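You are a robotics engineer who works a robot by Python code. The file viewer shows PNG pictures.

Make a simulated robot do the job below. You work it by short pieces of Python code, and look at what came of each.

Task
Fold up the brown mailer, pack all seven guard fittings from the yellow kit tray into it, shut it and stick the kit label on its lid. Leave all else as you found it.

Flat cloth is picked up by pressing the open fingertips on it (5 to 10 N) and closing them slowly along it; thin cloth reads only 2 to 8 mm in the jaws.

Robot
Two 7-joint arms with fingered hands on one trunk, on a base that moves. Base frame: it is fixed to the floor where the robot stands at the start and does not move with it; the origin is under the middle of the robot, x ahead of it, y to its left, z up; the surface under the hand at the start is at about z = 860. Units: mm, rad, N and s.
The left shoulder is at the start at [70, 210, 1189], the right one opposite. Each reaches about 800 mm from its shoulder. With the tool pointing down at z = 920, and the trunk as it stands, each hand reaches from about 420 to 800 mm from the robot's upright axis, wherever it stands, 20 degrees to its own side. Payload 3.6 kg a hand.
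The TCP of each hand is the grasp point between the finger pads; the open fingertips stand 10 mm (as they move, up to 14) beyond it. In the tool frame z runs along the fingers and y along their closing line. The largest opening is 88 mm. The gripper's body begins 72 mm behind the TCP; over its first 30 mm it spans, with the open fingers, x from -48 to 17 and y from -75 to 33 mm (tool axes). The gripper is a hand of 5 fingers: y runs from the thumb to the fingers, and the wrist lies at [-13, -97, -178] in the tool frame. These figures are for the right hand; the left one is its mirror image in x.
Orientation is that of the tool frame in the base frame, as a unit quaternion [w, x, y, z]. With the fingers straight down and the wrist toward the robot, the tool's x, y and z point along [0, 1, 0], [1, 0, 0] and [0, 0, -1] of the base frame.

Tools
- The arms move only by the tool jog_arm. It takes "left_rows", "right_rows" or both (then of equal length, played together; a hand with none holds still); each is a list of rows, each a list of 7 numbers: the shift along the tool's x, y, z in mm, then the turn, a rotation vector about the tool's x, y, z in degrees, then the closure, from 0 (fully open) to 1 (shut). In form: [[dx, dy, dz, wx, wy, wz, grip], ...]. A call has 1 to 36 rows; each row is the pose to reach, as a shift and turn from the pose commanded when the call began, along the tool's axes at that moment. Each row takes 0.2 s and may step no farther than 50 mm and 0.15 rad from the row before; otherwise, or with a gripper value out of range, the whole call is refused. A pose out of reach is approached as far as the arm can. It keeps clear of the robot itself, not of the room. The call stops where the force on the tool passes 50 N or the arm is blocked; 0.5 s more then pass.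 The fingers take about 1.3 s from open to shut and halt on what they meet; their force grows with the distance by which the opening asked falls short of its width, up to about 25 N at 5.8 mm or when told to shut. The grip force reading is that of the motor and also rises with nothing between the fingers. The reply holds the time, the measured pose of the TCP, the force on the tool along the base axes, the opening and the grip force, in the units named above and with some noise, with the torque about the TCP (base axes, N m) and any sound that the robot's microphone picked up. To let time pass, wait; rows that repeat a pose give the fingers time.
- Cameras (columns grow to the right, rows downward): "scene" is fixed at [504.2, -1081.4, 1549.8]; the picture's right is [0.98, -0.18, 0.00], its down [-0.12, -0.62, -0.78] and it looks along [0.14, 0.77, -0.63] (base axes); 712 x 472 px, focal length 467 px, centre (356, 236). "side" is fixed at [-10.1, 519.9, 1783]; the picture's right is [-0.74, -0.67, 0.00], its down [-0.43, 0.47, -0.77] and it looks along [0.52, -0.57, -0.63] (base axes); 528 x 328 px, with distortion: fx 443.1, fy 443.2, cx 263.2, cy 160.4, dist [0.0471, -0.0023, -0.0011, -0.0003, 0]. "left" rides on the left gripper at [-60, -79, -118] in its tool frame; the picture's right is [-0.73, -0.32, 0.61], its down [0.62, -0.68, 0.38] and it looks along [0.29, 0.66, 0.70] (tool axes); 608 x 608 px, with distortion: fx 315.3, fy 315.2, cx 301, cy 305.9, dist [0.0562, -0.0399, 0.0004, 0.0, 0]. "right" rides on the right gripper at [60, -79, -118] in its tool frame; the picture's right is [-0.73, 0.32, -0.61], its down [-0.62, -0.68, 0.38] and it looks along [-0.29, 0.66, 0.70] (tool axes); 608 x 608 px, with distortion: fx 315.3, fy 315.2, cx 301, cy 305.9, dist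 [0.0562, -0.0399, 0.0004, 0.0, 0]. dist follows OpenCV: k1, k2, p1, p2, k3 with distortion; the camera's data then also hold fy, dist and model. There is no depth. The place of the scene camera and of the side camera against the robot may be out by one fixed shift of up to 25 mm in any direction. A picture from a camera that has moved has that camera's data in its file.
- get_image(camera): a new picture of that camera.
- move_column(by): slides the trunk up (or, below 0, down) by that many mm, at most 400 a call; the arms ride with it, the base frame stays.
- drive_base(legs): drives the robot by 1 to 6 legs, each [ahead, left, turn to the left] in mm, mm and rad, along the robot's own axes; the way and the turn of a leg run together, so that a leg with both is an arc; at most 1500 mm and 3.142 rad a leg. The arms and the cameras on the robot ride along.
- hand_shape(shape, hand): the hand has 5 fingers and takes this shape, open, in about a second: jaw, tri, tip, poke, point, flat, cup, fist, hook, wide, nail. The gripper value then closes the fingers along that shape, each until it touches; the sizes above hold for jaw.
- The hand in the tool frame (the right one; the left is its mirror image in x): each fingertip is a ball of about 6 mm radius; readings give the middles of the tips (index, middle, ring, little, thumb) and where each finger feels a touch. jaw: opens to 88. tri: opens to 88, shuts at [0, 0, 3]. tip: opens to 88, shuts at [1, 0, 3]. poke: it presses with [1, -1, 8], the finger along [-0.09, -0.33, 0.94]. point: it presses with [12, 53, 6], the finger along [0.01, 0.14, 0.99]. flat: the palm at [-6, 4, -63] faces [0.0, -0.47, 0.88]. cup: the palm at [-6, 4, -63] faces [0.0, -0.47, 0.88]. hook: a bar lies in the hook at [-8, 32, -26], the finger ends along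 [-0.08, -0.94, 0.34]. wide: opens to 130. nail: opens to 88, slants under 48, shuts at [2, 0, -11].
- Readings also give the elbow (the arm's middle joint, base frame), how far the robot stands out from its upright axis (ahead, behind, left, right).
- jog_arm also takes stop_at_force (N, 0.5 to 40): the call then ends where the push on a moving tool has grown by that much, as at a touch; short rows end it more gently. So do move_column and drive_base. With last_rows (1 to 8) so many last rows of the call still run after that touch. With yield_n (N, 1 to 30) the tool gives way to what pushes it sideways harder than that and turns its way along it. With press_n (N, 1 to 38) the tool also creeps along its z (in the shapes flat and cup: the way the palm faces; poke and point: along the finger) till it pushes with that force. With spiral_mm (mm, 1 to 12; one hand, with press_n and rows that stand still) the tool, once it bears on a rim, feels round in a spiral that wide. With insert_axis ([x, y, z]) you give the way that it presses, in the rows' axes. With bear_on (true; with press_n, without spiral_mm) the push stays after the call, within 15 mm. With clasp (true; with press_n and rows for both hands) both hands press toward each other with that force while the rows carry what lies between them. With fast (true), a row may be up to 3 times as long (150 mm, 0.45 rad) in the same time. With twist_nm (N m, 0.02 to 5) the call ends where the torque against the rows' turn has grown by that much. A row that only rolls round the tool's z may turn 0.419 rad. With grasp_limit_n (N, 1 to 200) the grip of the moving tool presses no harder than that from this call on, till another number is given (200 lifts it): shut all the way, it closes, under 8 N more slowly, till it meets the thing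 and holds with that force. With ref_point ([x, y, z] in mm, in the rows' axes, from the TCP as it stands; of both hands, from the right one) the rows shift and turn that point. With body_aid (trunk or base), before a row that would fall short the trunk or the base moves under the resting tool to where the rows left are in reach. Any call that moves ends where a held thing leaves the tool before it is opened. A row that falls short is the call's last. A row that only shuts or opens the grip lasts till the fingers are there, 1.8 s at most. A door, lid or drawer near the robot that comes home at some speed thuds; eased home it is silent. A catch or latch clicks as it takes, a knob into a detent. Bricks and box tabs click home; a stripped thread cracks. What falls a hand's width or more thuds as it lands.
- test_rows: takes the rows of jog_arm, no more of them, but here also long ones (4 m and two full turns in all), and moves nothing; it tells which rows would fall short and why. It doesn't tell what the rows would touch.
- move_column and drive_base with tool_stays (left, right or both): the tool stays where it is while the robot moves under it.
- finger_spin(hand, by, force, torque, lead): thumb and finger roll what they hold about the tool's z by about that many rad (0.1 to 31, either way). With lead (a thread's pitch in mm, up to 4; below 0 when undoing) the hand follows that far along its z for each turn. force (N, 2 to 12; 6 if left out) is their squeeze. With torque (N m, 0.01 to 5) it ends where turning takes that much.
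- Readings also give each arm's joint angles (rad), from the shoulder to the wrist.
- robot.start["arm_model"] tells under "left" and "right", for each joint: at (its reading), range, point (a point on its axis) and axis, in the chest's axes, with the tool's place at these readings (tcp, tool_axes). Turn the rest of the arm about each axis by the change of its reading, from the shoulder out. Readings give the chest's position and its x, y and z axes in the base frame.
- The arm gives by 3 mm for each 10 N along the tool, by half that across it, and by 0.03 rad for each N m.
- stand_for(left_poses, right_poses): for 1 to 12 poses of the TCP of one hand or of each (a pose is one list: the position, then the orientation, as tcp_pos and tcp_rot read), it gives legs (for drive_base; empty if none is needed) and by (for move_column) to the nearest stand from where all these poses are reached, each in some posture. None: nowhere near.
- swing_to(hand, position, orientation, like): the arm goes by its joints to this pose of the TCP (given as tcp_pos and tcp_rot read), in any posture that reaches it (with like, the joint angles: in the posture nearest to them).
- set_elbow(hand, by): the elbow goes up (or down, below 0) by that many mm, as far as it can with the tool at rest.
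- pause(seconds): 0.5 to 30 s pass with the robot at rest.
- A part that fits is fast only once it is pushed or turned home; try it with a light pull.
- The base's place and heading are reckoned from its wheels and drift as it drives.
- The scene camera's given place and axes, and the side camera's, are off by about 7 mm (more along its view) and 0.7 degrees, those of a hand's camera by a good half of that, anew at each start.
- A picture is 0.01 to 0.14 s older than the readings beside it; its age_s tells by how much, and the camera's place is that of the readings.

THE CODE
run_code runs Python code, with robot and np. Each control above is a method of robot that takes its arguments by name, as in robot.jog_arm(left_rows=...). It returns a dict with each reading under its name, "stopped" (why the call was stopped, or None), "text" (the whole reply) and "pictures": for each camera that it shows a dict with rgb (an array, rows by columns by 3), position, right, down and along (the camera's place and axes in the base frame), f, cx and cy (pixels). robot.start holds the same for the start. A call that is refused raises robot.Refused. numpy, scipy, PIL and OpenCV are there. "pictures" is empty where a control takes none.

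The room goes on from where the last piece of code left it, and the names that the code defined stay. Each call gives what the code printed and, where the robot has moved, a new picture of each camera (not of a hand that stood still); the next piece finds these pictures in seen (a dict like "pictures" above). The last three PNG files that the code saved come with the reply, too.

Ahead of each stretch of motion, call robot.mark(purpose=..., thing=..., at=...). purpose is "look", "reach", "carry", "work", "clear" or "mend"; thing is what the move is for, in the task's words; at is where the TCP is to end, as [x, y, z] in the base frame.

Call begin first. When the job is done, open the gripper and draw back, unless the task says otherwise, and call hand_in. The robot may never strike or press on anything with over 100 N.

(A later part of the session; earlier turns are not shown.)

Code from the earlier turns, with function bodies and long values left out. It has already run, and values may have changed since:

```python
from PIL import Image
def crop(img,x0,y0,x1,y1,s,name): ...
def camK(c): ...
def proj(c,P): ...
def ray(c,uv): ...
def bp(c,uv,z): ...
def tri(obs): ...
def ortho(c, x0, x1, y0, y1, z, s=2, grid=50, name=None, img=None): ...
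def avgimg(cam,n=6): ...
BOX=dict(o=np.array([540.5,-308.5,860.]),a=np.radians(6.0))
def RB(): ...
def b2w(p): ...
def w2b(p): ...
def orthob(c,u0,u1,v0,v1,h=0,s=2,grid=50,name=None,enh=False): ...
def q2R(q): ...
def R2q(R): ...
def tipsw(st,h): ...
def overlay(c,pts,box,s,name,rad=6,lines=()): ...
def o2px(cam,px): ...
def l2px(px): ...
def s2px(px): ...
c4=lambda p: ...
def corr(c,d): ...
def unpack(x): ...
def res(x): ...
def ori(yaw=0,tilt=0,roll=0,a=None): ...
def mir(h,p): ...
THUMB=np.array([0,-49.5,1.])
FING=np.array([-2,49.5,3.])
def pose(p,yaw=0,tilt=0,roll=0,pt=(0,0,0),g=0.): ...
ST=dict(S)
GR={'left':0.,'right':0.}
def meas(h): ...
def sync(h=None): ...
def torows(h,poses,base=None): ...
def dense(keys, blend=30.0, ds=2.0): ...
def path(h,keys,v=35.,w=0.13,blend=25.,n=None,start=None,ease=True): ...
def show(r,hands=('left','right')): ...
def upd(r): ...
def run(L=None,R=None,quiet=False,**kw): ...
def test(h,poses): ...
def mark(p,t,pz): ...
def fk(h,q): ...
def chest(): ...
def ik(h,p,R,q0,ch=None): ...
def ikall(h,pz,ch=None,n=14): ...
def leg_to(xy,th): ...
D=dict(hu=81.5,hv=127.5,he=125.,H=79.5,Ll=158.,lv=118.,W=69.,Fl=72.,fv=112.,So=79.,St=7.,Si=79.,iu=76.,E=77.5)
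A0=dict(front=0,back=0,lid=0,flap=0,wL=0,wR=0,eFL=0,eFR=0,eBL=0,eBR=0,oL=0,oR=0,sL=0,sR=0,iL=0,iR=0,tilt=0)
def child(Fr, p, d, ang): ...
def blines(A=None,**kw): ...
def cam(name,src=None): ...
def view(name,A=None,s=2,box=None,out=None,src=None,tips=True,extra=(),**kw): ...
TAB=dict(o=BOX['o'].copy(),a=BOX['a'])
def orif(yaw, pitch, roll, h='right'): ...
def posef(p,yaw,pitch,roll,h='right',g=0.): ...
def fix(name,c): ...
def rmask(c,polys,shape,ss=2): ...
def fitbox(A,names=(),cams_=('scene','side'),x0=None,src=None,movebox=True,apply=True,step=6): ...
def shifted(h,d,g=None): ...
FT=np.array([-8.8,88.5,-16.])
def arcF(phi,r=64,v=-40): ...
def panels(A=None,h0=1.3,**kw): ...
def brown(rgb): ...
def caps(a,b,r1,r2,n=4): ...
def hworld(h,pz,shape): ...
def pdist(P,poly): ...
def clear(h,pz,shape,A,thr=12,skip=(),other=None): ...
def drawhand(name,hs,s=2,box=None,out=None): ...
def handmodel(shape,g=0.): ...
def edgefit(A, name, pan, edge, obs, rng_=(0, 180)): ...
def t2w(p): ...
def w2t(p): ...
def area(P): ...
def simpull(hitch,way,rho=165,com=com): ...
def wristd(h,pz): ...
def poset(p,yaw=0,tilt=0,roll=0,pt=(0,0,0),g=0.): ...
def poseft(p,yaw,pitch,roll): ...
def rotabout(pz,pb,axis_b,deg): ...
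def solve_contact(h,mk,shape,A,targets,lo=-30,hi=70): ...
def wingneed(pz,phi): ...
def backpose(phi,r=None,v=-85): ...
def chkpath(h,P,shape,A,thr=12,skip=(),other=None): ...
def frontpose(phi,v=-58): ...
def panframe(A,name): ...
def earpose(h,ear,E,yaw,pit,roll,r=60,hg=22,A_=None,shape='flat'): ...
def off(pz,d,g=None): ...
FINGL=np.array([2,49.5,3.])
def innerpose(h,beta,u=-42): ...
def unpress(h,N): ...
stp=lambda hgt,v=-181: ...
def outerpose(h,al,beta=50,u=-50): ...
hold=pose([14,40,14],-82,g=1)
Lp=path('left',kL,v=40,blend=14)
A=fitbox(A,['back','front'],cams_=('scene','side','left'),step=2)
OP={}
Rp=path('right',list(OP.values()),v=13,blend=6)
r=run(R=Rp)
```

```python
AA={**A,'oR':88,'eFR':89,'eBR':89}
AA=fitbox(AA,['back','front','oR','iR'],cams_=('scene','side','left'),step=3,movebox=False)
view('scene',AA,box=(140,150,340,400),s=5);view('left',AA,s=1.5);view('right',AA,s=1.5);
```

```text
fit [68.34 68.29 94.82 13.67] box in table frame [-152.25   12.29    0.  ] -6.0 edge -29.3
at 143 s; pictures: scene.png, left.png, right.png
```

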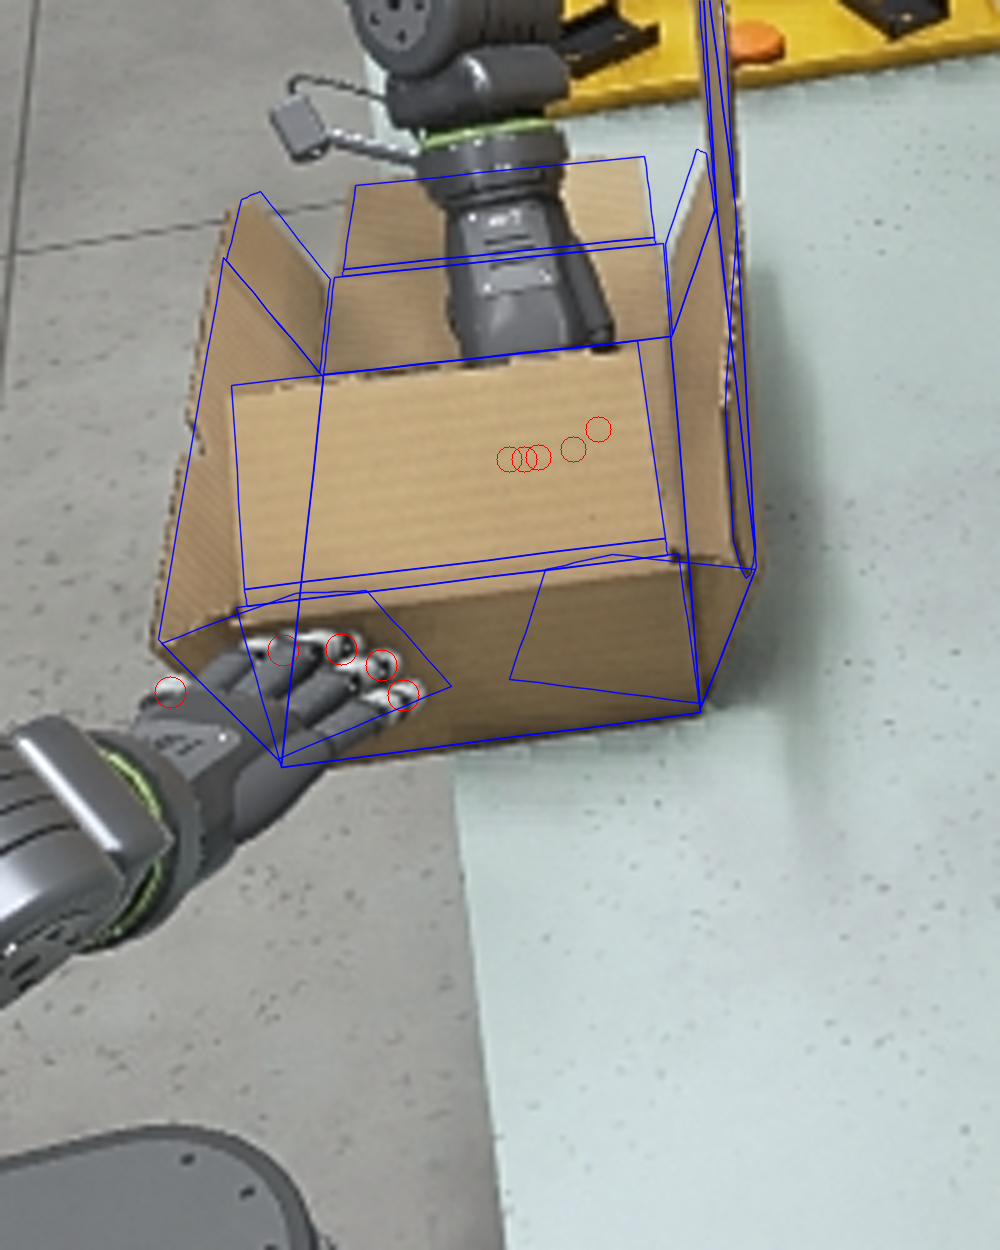

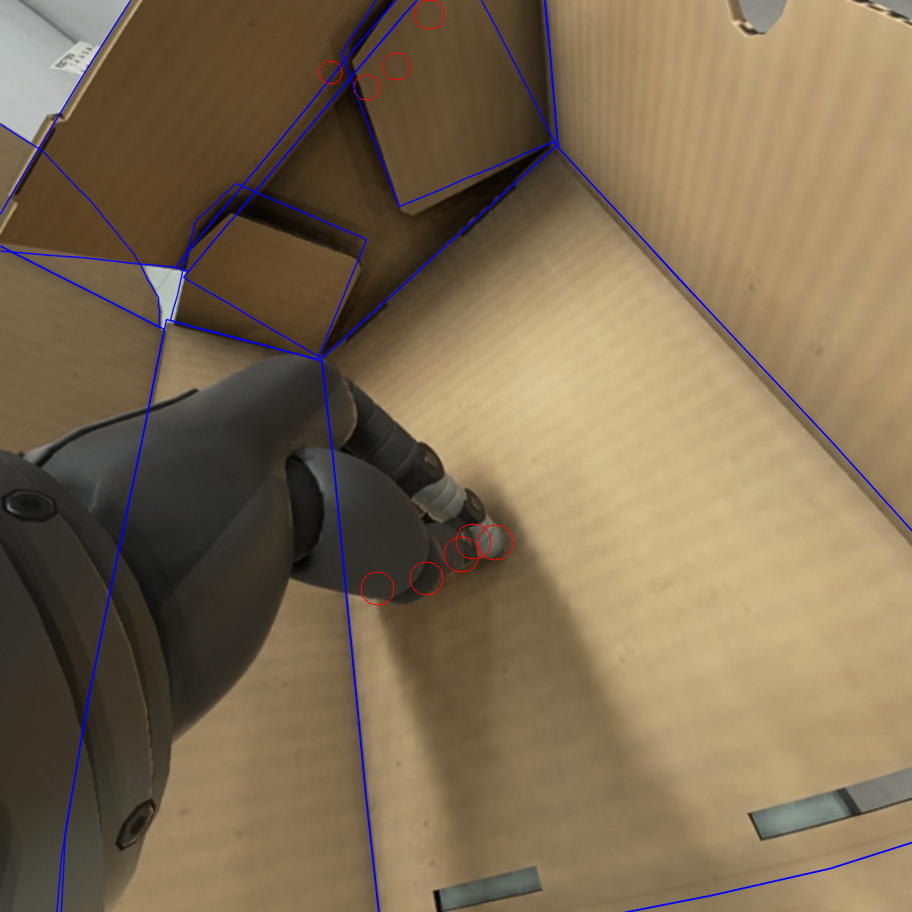

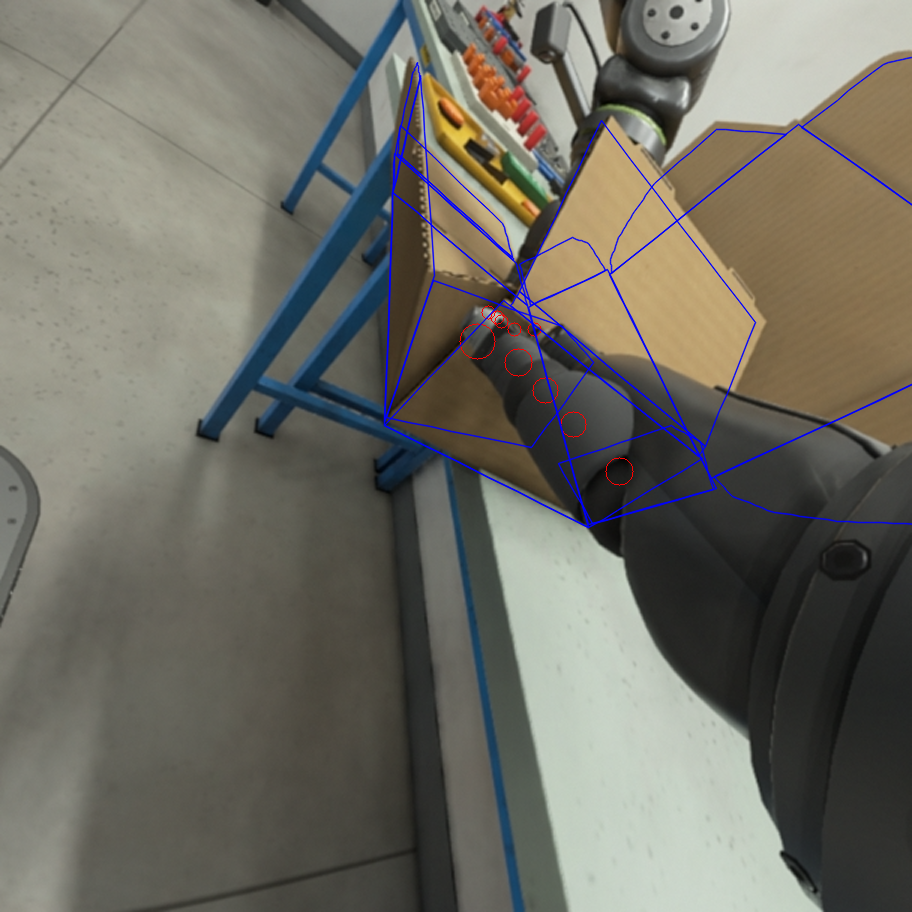

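```python
import inspect
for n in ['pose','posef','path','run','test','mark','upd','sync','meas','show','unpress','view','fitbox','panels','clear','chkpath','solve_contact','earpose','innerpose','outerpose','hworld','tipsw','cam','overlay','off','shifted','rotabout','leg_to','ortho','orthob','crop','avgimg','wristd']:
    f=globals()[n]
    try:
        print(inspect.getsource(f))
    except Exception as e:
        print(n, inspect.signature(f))
print(A, BOX, TAB, D)
print(THUMB,FING,FINGL)
show()
```

```text
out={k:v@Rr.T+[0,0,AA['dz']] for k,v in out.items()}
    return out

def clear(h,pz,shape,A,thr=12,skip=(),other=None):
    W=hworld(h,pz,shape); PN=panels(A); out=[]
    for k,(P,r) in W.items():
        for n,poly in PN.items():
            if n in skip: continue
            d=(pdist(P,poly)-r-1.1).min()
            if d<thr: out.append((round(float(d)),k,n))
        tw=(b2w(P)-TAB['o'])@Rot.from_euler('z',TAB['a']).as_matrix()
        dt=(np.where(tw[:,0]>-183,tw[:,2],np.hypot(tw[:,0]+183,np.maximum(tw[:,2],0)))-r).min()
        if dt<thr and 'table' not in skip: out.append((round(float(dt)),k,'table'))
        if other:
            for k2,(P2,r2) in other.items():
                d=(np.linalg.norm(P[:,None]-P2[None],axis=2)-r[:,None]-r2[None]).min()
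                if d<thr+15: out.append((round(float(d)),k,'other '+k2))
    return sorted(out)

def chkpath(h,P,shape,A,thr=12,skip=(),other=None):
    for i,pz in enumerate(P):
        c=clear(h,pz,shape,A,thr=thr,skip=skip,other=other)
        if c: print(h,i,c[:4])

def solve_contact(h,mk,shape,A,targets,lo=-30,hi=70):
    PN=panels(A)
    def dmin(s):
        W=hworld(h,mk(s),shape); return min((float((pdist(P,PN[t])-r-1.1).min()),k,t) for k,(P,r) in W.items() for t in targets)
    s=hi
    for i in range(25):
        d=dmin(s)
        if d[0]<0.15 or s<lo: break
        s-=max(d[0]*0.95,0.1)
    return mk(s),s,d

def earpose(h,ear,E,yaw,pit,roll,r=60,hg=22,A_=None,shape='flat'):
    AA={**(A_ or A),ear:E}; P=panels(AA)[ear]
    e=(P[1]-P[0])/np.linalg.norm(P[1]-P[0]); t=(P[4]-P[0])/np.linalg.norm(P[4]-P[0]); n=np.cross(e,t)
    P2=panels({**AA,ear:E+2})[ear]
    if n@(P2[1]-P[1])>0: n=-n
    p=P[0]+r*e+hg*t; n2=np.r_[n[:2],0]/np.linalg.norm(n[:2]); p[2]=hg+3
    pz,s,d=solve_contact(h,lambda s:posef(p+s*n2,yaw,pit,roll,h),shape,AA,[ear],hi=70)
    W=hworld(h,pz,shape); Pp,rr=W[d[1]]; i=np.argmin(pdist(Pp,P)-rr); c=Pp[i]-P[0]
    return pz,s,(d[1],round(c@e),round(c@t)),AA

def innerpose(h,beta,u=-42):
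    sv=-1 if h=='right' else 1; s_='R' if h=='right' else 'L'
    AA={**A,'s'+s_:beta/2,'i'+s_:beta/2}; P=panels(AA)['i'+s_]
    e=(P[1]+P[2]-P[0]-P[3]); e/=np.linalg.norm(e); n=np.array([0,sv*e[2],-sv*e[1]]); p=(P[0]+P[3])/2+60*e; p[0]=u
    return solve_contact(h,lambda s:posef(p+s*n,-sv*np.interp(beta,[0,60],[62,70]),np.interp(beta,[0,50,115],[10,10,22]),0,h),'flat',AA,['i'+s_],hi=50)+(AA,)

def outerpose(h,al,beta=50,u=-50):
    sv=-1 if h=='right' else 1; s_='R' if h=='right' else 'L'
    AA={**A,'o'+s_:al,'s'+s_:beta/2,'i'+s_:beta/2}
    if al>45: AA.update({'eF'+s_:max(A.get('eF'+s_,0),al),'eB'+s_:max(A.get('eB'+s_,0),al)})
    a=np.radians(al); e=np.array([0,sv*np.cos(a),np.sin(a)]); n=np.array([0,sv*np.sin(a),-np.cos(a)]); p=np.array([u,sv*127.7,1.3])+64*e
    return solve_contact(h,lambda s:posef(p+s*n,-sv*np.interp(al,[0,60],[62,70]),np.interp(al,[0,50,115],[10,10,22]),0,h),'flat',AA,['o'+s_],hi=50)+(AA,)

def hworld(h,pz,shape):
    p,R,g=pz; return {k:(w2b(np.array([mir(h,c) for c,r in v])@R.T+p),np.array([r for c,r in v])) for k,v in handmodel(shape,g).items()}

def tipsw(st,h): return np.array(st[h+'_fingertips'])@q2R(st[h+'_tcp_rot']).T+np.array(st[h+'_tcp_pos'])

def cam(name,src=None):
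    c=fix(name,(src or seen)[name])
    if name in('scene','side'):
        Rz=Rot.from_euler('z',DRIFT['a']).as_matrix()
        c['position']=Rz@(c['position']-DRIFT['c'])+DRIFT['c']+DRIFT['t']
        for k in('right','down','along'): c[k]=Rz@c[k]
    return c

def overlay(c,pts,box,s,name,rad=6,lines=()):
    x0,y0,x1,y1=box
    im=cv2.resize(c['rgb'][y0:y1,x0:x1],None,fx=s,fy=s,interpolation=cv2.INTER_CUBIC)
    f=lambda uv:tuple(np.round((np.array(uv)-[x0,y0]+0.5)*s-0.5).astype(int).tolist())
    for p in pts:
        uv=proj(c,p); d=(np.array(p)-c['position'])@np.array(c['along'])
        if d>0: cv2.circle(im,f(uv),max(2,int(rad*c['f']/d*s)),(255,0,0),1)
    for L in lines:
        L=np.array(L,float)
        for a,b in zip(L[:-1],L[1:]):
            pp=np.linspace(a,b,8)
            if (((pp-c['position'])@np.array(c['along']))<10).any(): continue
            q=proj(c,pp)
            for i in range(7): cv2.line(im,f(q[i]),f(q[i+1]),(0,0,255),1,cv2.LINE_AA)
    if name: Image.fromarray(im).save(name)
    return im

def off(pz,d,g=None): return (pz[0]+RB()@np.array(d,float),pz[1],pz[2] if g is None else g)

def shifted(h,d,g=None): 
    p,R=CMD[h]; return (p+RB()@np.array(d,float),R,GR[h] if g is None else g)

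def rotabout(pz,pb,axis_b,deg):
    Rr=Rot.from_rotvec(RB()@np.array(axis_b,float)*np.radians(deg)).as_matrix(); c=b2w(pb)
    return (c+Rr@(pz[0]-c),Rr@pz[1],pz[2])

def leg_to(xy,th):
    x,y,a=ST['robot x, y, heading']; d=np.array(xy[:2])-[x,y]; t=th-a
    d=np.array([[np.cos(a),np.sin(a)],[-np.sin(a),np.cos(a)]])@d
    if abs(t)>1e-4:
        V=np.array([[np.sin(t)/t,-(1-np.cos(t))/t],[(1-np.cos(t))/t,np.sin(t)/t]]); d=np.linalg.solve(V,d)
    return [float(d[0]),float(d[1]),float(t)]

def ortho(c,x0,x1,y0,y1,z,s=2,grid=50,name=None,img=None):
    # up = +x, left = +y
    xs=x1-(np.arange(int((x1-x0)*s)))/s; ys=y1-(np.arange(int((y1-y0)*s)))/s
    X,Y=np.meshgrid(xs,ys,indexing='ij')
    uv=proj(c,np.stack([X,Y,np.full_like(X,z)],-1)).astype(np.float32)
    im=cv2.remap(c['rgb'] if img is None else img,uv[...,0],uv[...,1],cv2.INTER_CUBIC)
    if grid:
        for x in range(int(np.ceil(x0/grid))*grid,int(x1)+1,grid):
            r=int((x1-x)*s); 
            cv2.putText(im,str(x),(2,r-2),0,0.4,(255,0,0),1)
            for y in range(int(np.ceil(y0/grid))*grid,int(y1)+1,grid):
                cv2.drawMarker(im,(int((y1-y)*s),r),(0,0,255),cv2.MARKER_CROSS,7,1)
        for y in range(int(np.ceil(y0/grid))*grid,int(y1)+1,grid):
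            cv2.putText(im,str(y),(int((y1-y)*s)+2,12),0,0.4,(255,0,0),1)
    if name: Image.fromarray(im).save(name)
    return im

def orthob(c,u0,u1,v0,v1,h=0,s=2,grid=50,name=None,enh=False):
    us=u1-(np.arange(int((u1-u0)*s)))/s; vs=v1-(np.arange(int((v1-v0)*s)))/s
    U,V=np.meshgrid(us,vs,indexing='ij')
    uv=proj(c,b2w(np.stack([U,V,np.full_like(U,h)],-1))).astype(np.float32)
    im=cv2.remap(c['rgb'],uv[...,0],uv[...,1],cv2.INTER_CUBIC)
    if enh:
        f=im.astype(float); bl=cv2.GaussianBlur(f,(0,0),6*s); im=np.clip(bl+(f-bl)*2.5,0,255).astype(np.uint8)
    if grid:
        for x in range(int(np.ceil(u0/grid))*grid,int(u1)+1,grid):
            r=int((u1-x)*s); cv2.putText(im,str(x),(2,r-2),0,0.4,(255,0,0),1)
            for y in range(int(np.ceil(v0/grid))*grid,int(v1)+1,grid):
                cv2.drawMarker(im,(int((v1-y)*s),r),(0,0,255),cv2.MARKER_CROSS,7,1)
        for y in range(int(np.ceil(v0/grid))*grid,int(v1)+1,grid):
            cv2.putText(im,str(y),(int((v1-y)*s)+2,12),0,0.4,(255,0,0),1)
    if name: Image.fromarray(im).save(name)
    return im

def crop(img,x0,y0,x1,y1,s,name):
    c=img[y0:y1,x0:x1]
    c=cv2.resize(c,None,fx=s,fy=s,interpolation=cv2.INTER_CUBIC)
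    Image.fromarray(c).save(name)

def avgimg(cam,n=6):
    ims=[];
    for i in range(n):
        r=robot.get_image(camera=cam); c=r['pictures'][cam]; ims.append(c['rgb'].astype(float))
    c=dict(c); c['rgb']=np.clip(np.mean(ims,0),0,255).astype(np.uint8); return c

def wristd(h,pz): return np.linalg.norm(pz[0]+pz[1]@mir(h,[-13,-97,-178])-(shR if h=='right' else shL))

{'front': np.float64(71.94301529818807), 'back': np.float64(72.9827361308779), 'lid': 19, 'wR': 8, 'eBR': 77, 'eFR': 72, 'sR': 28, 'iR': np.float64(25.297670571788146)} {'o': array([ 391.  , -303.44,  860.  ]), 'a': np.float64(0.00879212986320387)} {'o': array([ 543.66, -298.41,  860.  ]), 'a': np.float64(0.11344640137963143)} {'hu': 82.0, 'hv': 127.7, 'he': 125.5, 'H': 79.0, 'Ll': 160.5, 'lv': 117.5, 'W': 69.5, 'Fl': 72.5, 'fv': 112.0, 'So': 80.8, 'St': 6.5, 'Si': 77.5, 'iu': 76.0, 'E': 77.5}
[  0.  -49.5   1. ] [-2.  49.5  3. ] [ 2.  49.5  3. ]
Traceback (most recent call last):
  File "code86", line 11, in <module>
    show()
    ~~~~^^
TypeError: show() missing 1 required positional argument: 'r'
at 143 s; pictures: none, as the robot has not moved
```

```python
print({k:v for k,v in ST.items() if k not in('text','pictures')})
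S={n:avgimg(n,4) for n in ['scene','side','left','right']}
crop(S['scene']['rgb'],150,100,500,400,3,'a.png')
crop(S['side']['rgb'],150,60,450,300,3,'b.png')
Image.fromarray(np.hstack([S['left']['rgb'],S['right']['rgb']])).save('c.png')
```

```text
{'stopped': None, 'time_s': 142.9, 'left_tcp_pos': [402.6, -266.2, 870.6], 'left_tcp_rot': [-0.01, 0.997, 0.077, -0.002], 'left_contact_force': [-0.7, 0.7, 25.2], 'left_torque': [0.0, 0.04, 0.02], 'left_width': 0.0, 'left_grasp_force': 24.9, 'left_shape': 'jaw', 'left_fingertips': [[-5.0, -2.0, 2.1], [7.4, 1.4, 1.0], [23.1, 2.0, 0.3], [35.6, 4.0, -10.2], [1.3, 2.1, 0.2]], 'left_joint angles': [1.084, 0.621, -1.707, 1.6, 1.562, -0.648, -0.71], 'left_elbow': [229.3, 35.0, 1172.5], 'right_tcp_pos': [310.2, -515.4, 894.3], 'right_tcp_rot': [0.017, 0.172, 0.981, 0.09], 'right_contact_force': [-0.5, -3.4, -1.0], 'right_torque': [0.0, 0.06, -0.11], 'right_width': 80.7, 'right_grasp_force': 0.1, 'right_shape': 'flat', 'right_fingertips': [[10.1, 81.3, -23.1], [-9.0, 88.1, -18.4], [-27.3, 82.4, -19.7], [-45.9, 63.9, -31.1], [34.3, 47.8, -39.1]], 'right_joint angles': [-0.281, 1.091, -0.415, 2.157, -1.874, 0.585, 2.447], 'right_elbow': [79.8, -832.4, 1146.7], 'trunk travel left (down, up)': [-835.0, 105.0], 'robot x, y, heading': [-27.7, -363.7, 0.117], 'stands out': [502.0, 267.0, 433.0, 557.0], 'chest position': [-28.4, -366.6, 1300.9], 'chest axes': [[0.9933, 0.1158, 0.0008], [-0.1158, 0.9933, 0.0016], [-0.0006, -0.0016, 1.0]], 'arm_model': {'left': {'at': [1.87553, 0.79919, -1.55439, 1.82963, 1.27915, -1.41284, 1.05278], 'range': [[-1.15192, 2.96706], [-0.40143, 2.56563], [-2.56563, 2.56563], [0.03491, 2.51327], [-2.86234, 2.86234], [-1.41372, 1.41372], [-3.00197, 3.00197]], 'point': [[66.9, 142.8, 0.3], [66.9, 210.7, 0.3], [128.0,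 276.7, 19.7], [290.5, 410.3, 71.7], [359.5, 345.4, 95.3], [455.6, 175.6, 129.1], [488.9, 175.6, 85.3]], 'axis': [[0.0, -1.0, 0.0003], [-0.3026, 0.0003, 0.9531], [-0.6646, -0.7168, -0.2108], [0.3137, -0.0117, -0.9494], [-0.4854, 0.8574, -0.1709], [-0.6914, -0.4961, -0.5252], [-0.6048, -0.0001, 0.7963]], 'slides': [False, False, False, False, False, False, False], 'tcp': [553.2, 163.0, -48.3], 'tool_axes': [[-0.0009, 1.0, -0.0006], [1.0, 0.0009, 0.0038], [0.0038, -0.0006, -1.0]]}, 'right': {'at': [-0.35657, 2.20662, 0.45274, 2.07502, 1.57568, -0.85975, 0.94998], 'range': [[-1.15192, 2.96706], [-0.40143, 2.56563], [-2.56563, 2.56563], [0.03491, 2.51327], [-2.86234, 2.86234], [-1.41372, 1.41372], [-3.00197, 3.00197]], 'point': [[66.9, -142.0, 0.4], [66.9, -209.9, 0.4], [85.8, -283.9, 51.7], [158.1, -449.1, 171.9], [246.5, -408.5, 162.8], [394.2, -286.5, 112.6], [427.5, -286.6, 68.8]], 'axis': [[0.0, -1.0, 0.0003], [-0.938, 0.0001, 0.3467], [0.2059, -0.8044, 0.5573], [-0.1595, 0.5343, 0.8301], [0.7459, 0.6161, -0.2532], [0.6474, -0.5815, 0.4927], [0.6052, -0.0006, -0.7961]], 'slides': [False, False, False, False, False, False, False], 'tcp': [491.8, -274.1, -64.8], 'tool_axes': [[0.0002, 1.0, -0.0006], [1.0, -0.0002, 0.0043], [0.0043, -0.0006, -1.0]]}}, "left joints allow a turn about the tool's z of": [2.443, -1.571], 'left_touch': [None, [6.3, 51.5, 10.7], None, None, None], 'stopped in row 5 (left hand)': "the force on the tool changed by as much as was asked; the commanded pose now lies on the row's line, as far along as the tool got", 'left_still pressing with': 24, "right joints allow a turn about the tool's z of": [1.047, -3.84], 'right_touch': [[13.6, 88.3, -22.5], [-5.4, 95.1, -15.7], None, None, None], 'left_mean force': [-0.19, 0.0, 11.12], 'right_mean force': [-0.01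, -0.12, -0.09], 'stopped in row 7 (right hand)': "the force on the tool changed by as much as was asked; the commanded pose now lies on the row's line, as far along as the tool got"}
at 143 s; pictures: a.png, b.png, c.png
```

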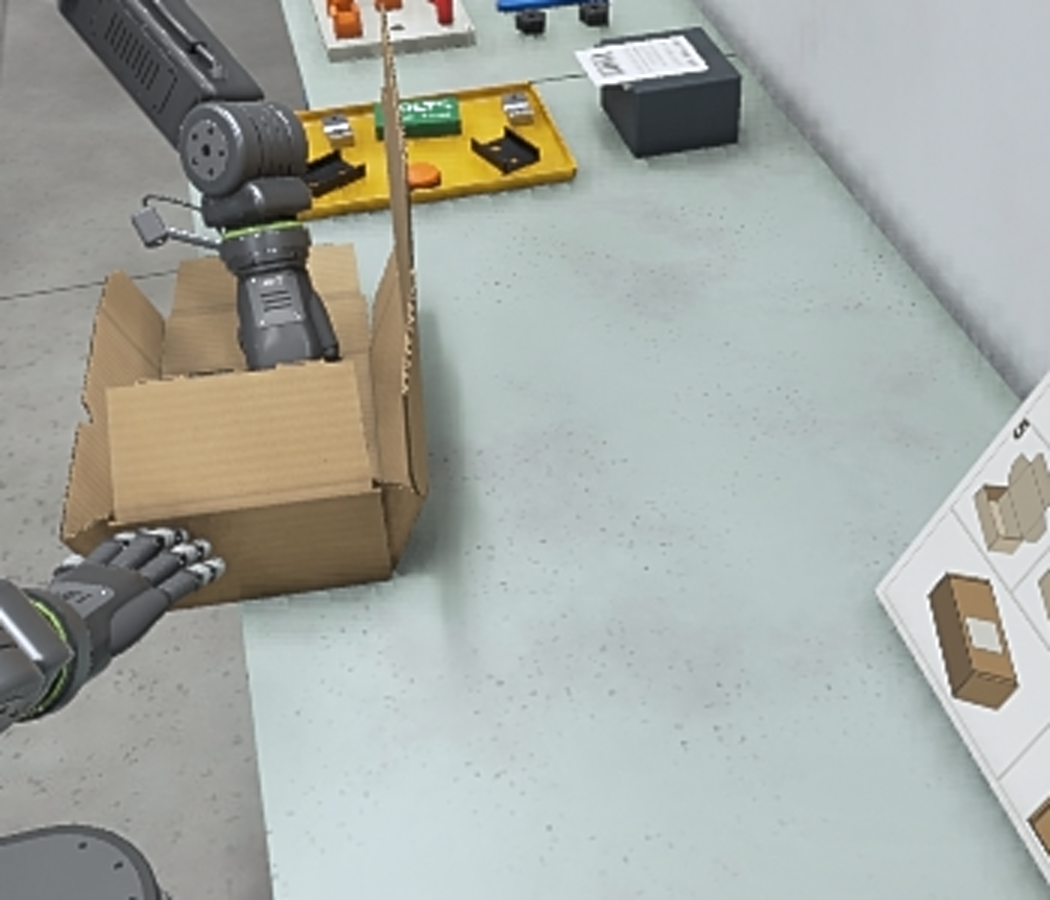

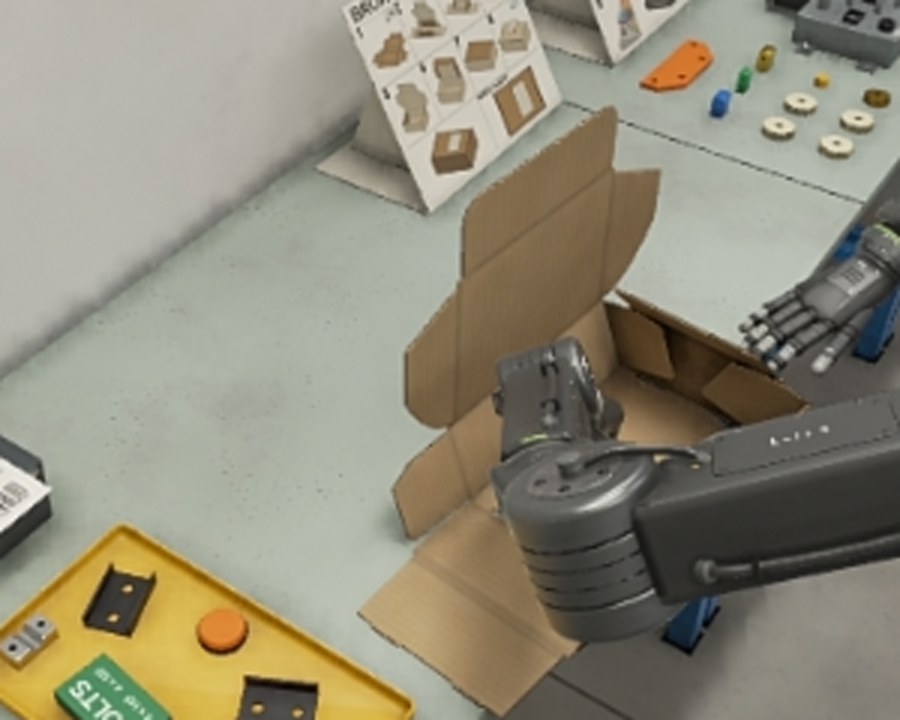

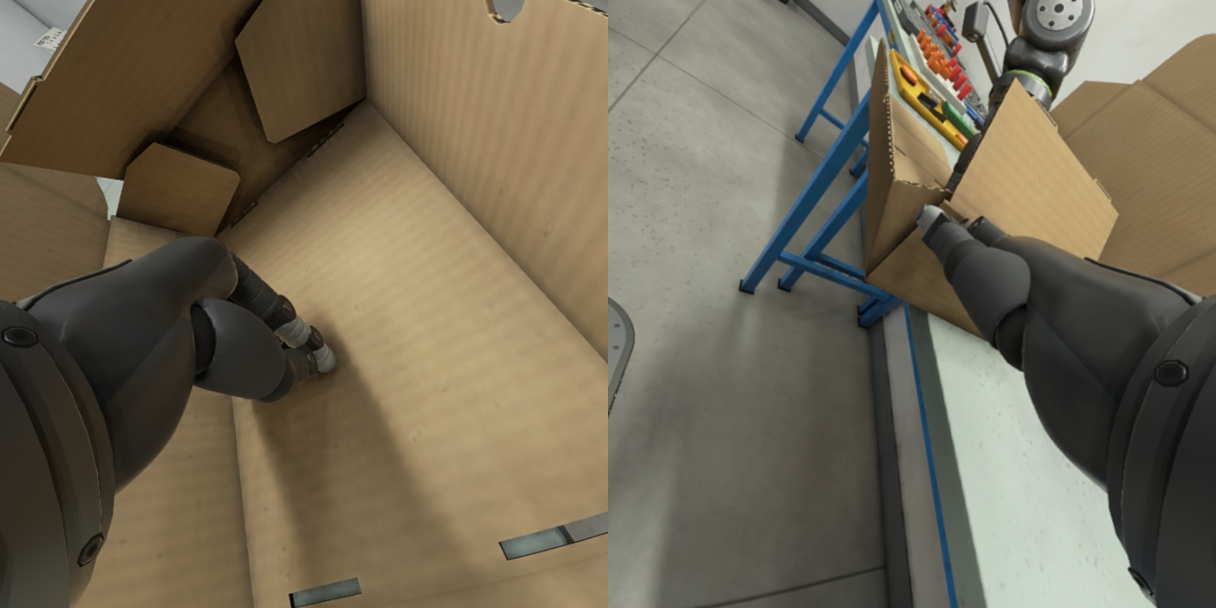

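```python
print(A0,FT)
A.update(front=68,back=68,oR=90,eFR=92,eBR=92,sR=22,iR=22,eFL=-8,eBL=-8)
i1=view('left',A,1.5,src=S,out='a.png'); i2=view('right',A,1.5,src=S,out='b.png'); view('scene',A,4,box=(150,100,350,340),src=S,out='c.png')
```

```text
{'front': 0, 'back': 0, 'lid': 0, 'flap': 0, 'wL': 0, 'wR': 0, 'eFL': 0, 'eFR': 0, 'eBL': 0, 'eBR': 0, 'oL': 0, 'oR': 0, 'sL': 0, 'sR': 0, 'iL': 0, 'iR': 0, 'tilt': 0, 'rx': 0, 'ry': 0, 'dz': 0} [ -8.8  88.5 -16. ]
at 143 s; pictures: a.png, b.png, c.png
```

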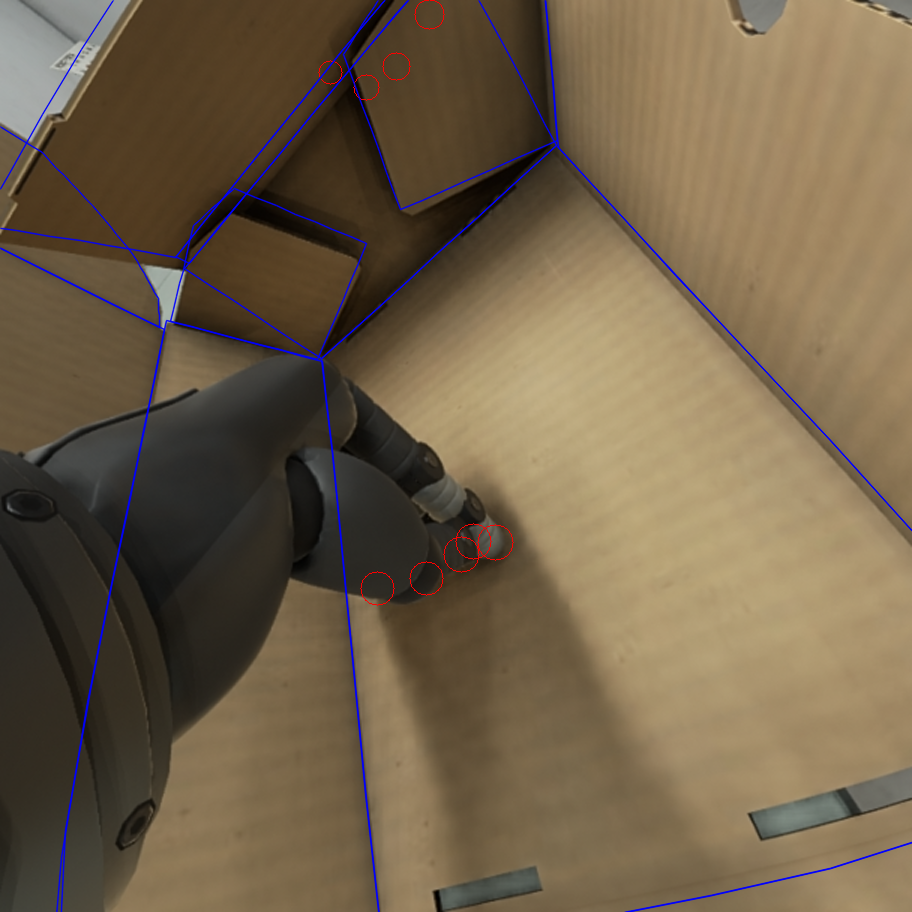

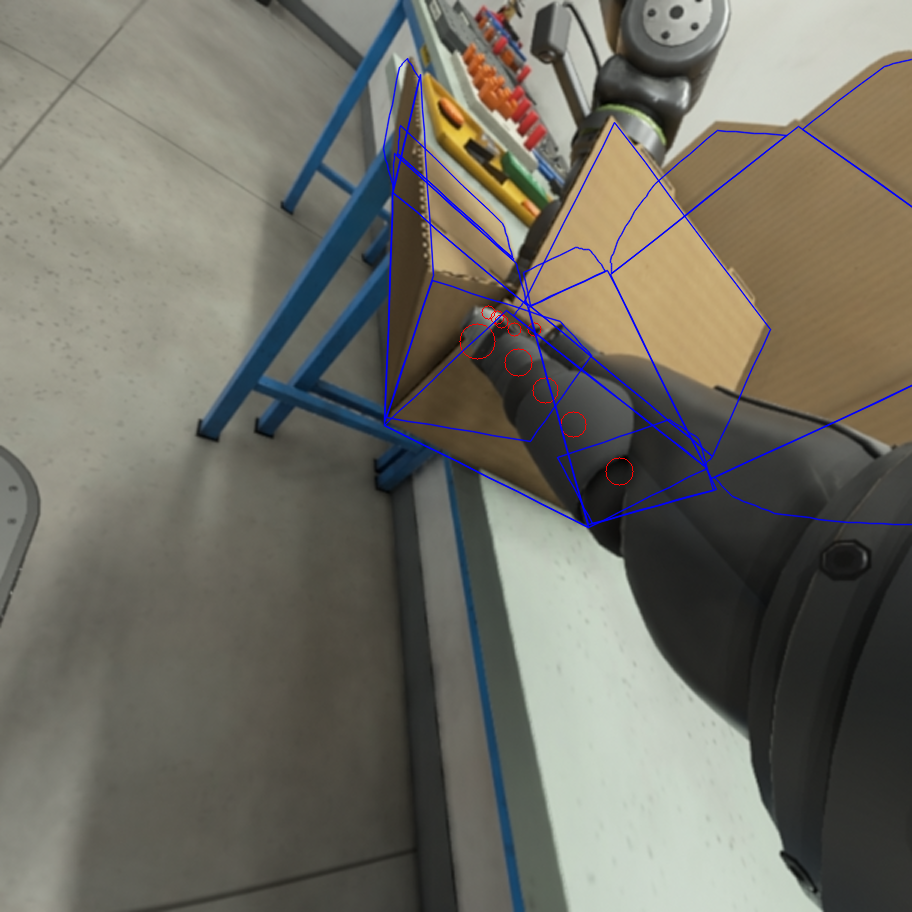

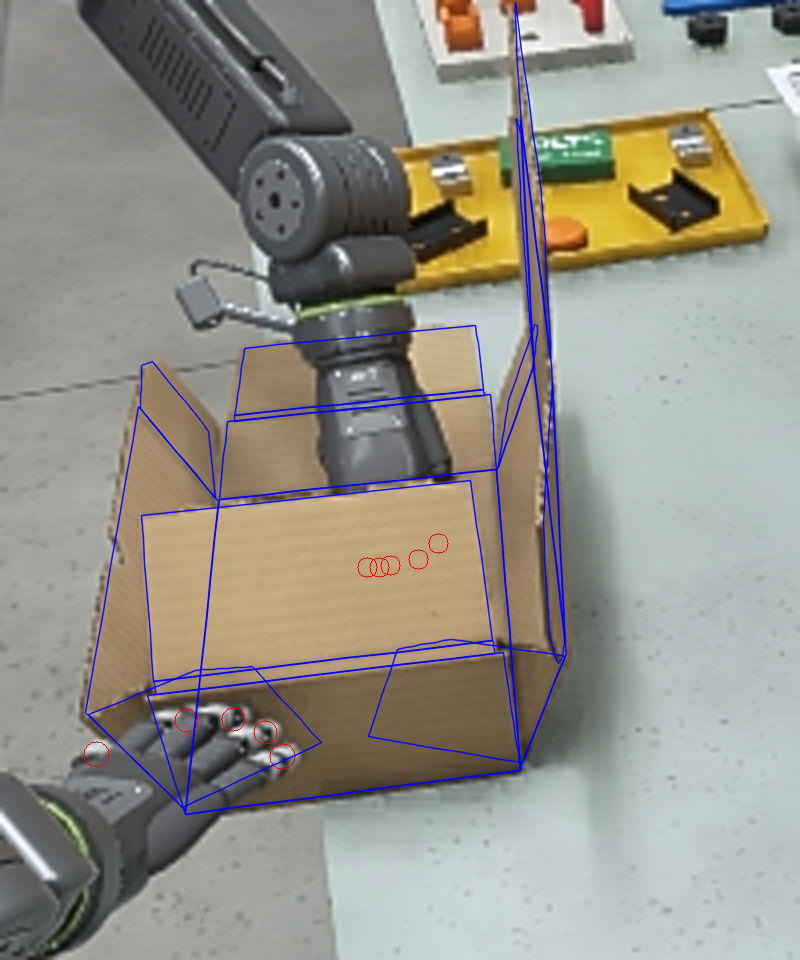

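```python
def jawpose(h,w,hh,tilt,d,u=-10,yaw=90):
    # fingertip (middle of pad line) at w inside the side crease, height hh; d = distance thumb-fingertips
    sv=-1 if h=='right' else 1; g=float(np.clip((100-d)/88,0,1))
    return pose([u,sv*(127.7-w),hh],-sv*yaw,tilt,0,pt=(0,d/2,3),g=g)
K3=jawpose('right',64,92,30,86)
print(w2b(meas('right')[0]), w2b(tipsw(ST,'right')))
mark('reach','mailer right inner wall',jawpose('right',-55,112,40,100))
r=robot.hand_shape(shape='jaw',hand='right'); upd(r); GR['right']=0.; show(r)
```

```text
[ -82.66 -211.25   34.3 ] [[ -65.81 -136.72   71.81]
 [ -45.27 -136.31   68.48]
 [ -30.16 -148.17   68.76]
 [ -19.81 -173.64   76.64]
 [-101.01 -161.88   81.38]]
t 143.8 stopped: None
left tcp [11.93 37.23 10.6 ] err [ 0.1  0.1 -0.1] 0.0 F [-1.91 -1.58 24.1 ] w 0.0 gf 25.1 elb [-159.  340.  312.] q [ 1.08  0.62 -1.71  1.6   1.56 -0.65 -0.71]
right tcp [ -82.76 -211.24   35.2 ] err [0.25 0.6  1.93] 0.3 F [-0.2  0.2 -0.2] w 83.8 gf 0.2 elb [-318. -524.  288.] q [-0.28  1.09 -0.41  2.15 -1.87  0.58  2.44]
  > left_still pressing with: 24
  > right_touch: [-, [-7.3, 62.3, -28.5], -, -, -]
at 144 s; pictures: scene, right, side
```

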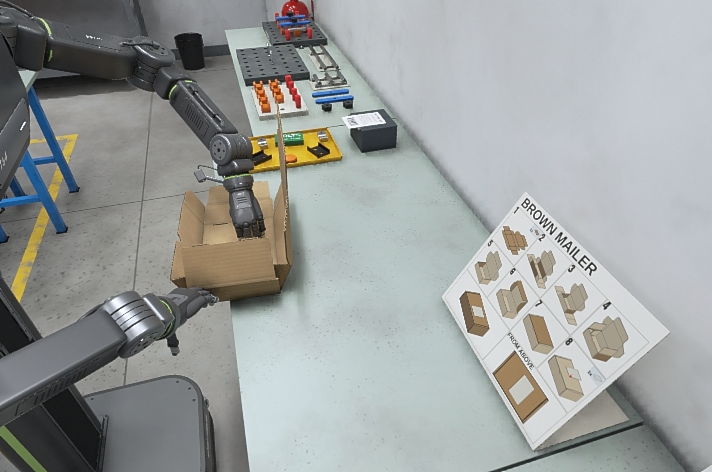

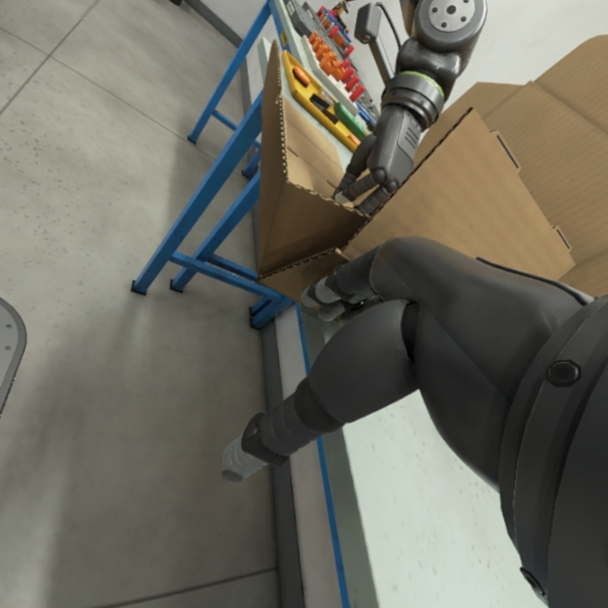

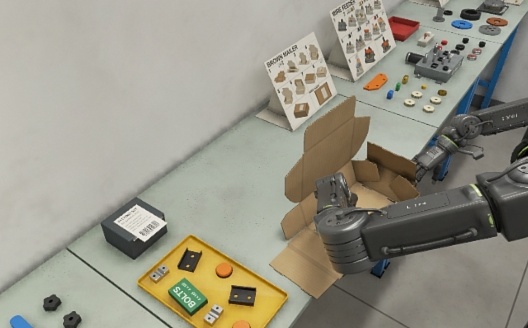

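```python
A.update(oR=50,sR=25,iR=25,eFR=77,eBR=77,front=70,back=70)
A1=fitbox(A,['oR','iR','front','back'],movebox=False,step=5)
print(A1)
view('right',A1,1.5,out='a.png'); view('scene',A1,4,box=(150,100,350,340),out='b.png')
print(panels(A1)['iR'], w2b(tipsw(ST,'right')))
```

```text
fit [56.85 29.07 66.42 68.34] box in table frame [-152.25   12.29    0.  ] -6.0 edge -29.3
{'front': np.float64(66.41789704656043), 'back': np.float64(68.34323546188833), 'lid': 19, 'wR': 8, 'eBR': 77, 'eFR': 77, 'sR': 25, 'iR': np.float64(29.07122511674279), 'oR': np.float64(56.854916214361715), 'eFL': -8, 'eBL': -8}
[[ -78.   -172.8    75.39]
 [ -76.   -145.12  147.78]
 [  76.   -145.12  147.78]
 [  78.   -172.8    75.39]] [[ -70.95 -164.26   42.59]
 [ -54.58 -163.82   42.14]
 [ -43.46 -170.07   45.25]
 [ -31.66 -180.42   60.61]
 [-105.37 -247.66   23.64]]
at 144 s; pictures: a.png, b.png
```

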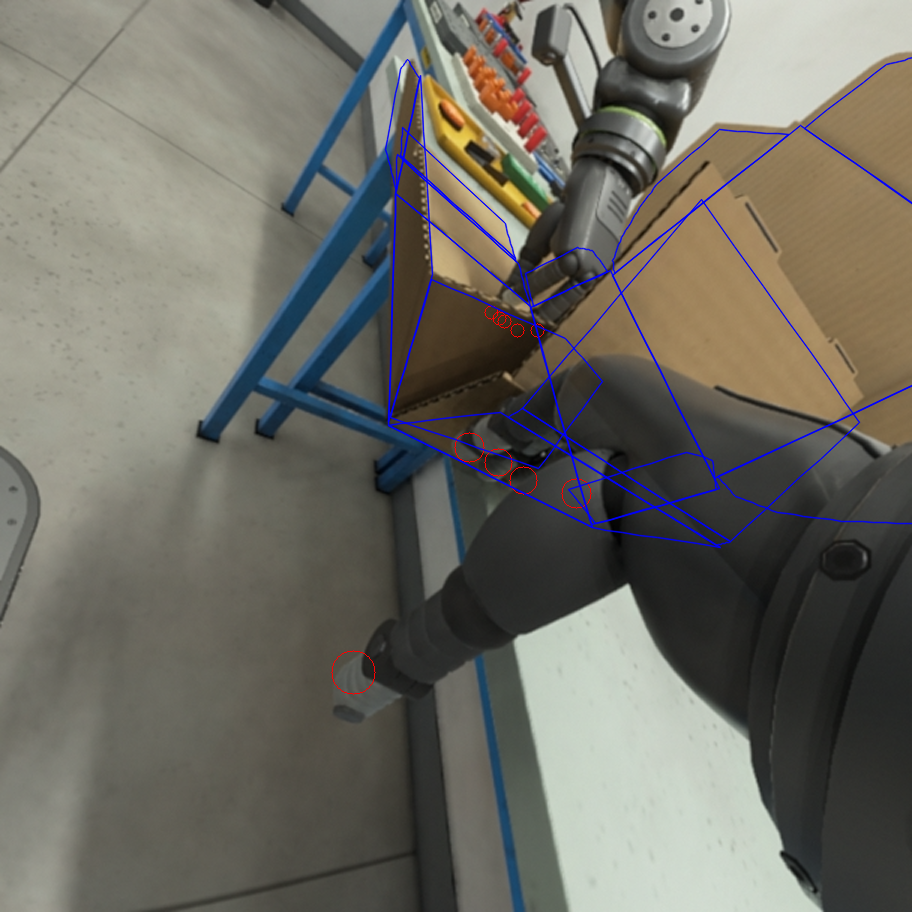

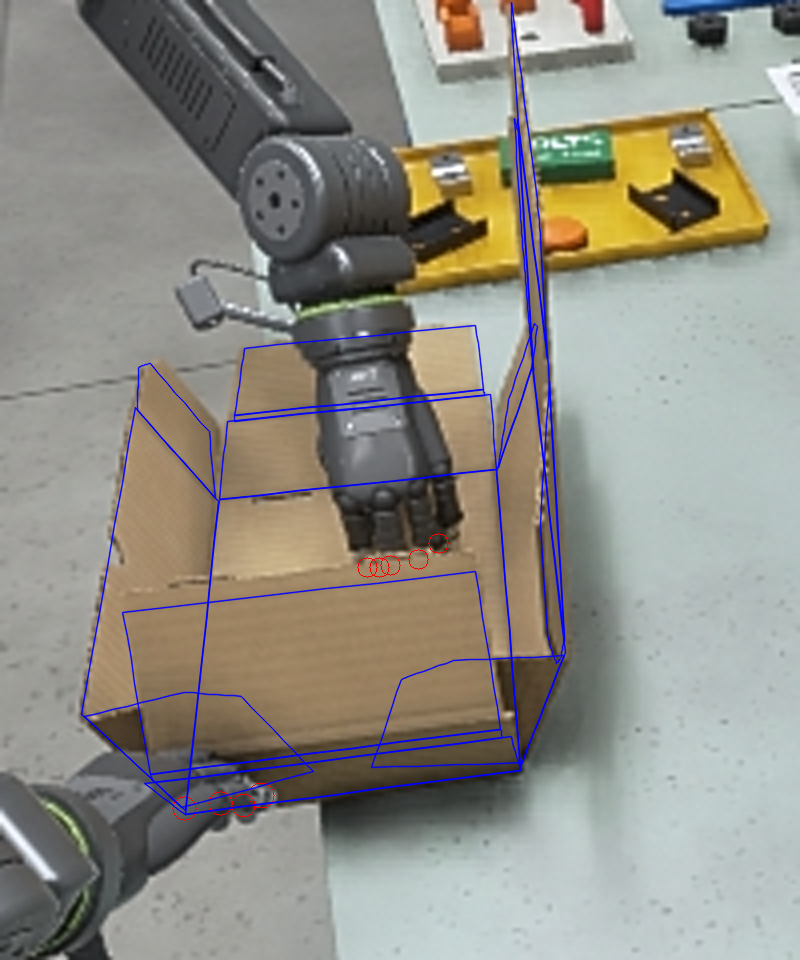

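```python
A.update(oR=63,sR=26,iR=26,front=68,back=68)
sync('right')
J=lambda w,hh,t,d,u=-10,yaw=90: jawpose('right',w,hh,t,d,u,yaw)
Ka=J(-58,58,14,100,-48,73); Kb=J(-56,98,30,100,-28,82); K0=J(-32,122,42,100,-12,88)
K1=J(5,122,45,100); K2=J(45,114,45,100); K3=J(68,92,30,90); K4=J(63,60,6,72); K5=J(43,35,0,51); K6=J(19,26,0,27)
P0=path('right',[Ka,Kb,K0],v=30,blend=18)
chkpath('right',P0,'jaw',A,thr=5)
P1=path('right',[K1,K2,K3],v=16,blend=12,start=K0)
P2=path('right',[K4,K5,K6],v=12,w=0.11,blend=10,start=K3)
print(len(P0),len(P1),len(P2))
test('right',P0+P1+P2 if len(P0+P1+P2)<=36 else (P0+P1+P2)[::2])
WL=hworld('left',(meas('left')[0],meas('left')[1],1),'jaw')
for K,AA in ((K2,dict(oR=90,sR=32,iR=32)),(K3,dict(oR=90,sR=45,iR=45,front=78,back=78)),(K4,dict(oR=90,sR=60,iR=60,front=88,back=88)),(K5,dict(oR=90,sR=75,iR=75,front=90,back=90)),(K6,dict(oR=90,sR=88,iR=87,front=90,back=90))):
    print(w2b(K[0]).round(),clear('right',K,'jaw',{**A,'eFR':90,'eBR':90,**AA},thr=8,other=WL)[:8])
print(clear('left',(meas('left')[0],meas('left')[1],1),'jaw',{**A,'front':90,'back':90},thr=8))
```

```text
7 8 8
every row is in reach
right fingertips at the last pose, as now bent (base frame): [[378.0, -378.0, 885.0], [392.0, -378.0, 884.0], [406.0, -374.0, 888.0], [420.0, -376.0, 904.0], [380.0, -474.0, 888.0]]
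[ -10. -120.   81.] [(-2, 'index', 'iR'), (-2, 'middle', 'iR'), (1, 'ring', 'iR')]
[ -10. -100.   72.] [(-2, 'index', 'iR'), (-2, 'middle', 'iR'), (0, 'ring', 'iR'), (3, 'thumb', 'oR'), (5, 'thumb', 'eFR')]
[ -10. -101.   59.] [(-6, 'wrist', 'wR'), (-1, 'index', 'iR'), (-1, 'middle', 'iR'), (0, 'thumb', 'oR'), (1, 'ring', 'iR'), (2, 'thumb', 'eFR'), (2, 'thumb', 'sR'), (3, 'flange', 'wR')]
[ -10. -110.   38.] [(-14, 'wrist', 'wR'), (-2, 'index', 'iR'), (-2, 'thumb', 'oR'), (-1, 'middle', 'iR'), (0, 'ring', 'iR'), (0, 'thumb', 'eFR'), (2, 'flange', 'wR'), (4, 'thumb', 'sR')]
[ -10. -122.   29.] [(-8, 'wrist', 'wR'), (-3, 'index', 'iR'), (-3, 'thumb', 'oR'), (-2, 'little', 'iR'), (-2, 'middle', 'iR'), (-1, 'ring', 'iR'), (-1, 'thumb', 'eFR'), (1, 'palm', 'iR')]
[(-20, 'wrist', 'wL'), (-17, 'wrist', 'lid'), (-1, 'index', 'base'), (-1, 'middle', 'base'), (-1, 'wrist', 'flap'), (1, 'middle', 'table'), (1, 'thumb', 'base'), (2, 'index', 'table'), (2, 'ring', 'base'), (3, 'thumb', 'table'), (4, 'flange', 'lid'), (4, 'ring', 'table')]
at 144 s; pictures: scene, side
```

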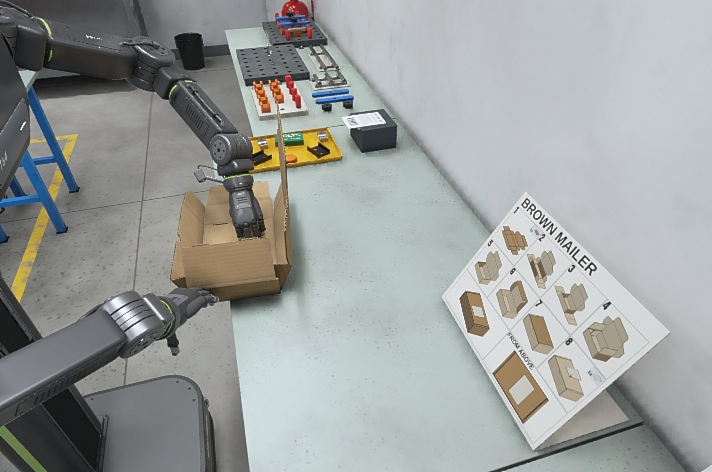

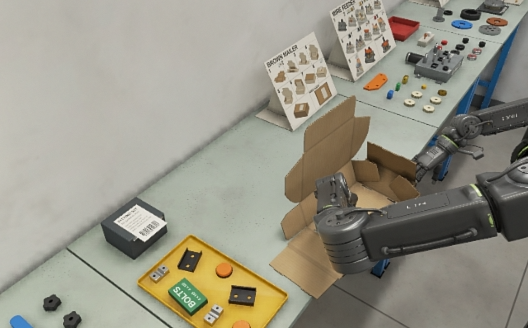

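```python
mark('work','mailer right side wall',K3)
P0=path('right',[Ka,Kb,K0],v=30,blend=18,ease=False)
P1=path('right',[K1,K2,K3],v=16,blend=12,start=K0,ease=False)
r=run(R=P0+P1); show(r,['left'])
print(w2b(tipsw(ST,'right')))
S={n:avgimg(n,2) for n in ['scene','side','left','right']}
AA={**A,'oR':90,'sR':45,'iR':45,'eFR':95,'eBR':95}
view('left',AA,1.5,src=S,out='a.png'); view('scene',AA,4,box=(150,100,350,340),src=S,out='b.png'); view('side',AA,4,box=(260,80,500,300),src=S,out='c.png')
```

```text
t 147.3 stopped: None
right tcp [  -9.58 -100.48   75.7 ] err [ 0.42 -0.31  3.6 ] 0.7 F [ 0.14 -7.1  10.7 ] w 80.3 gf 0.0 elb [-233. -444.  213.] q [ 0.23  0.74 -0.61  1.78 -1.31  0.92  1.83]
  > left_still pressing with: 24
  > right_touch: [[6.1, 42.9, 7.6], [-9.3, 48.5, 9.5], -, -, -]
  > right joints allow a turn about the tool's z of: [0.698, -4.189]
t 147.3 stopped: None
left tcp [11.93 37.13 10.6 ] err [ 0.1 -0.  -0.1] 0.1 F [-0.49  0.8  24.5 ] w 0.0 gf 25.3 elb [-159.  340.  312.] q [ 1.08  0.62 -1.71  1.6   1.56 -0.65 -0.71]
  > left_still pressing with: 24
  > right_touch: [[6.1, 42.9, 7.6], [-9.3, 48.5, 9.5], -, -, -]
  > right joints allow a turn about the tool's z of: [0.698, -4.189]
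[[ -14.76  -59.58   94.56]
 [   0.24  -60.09   96.82]
 [  12.84  -60.71   99.47]
 [  24.95  -70.55  109.79]
 [  -8.52 -135.38   50.64]]
at 147 s; pictures: scene, right, side, a.png, b.png, c.png
```

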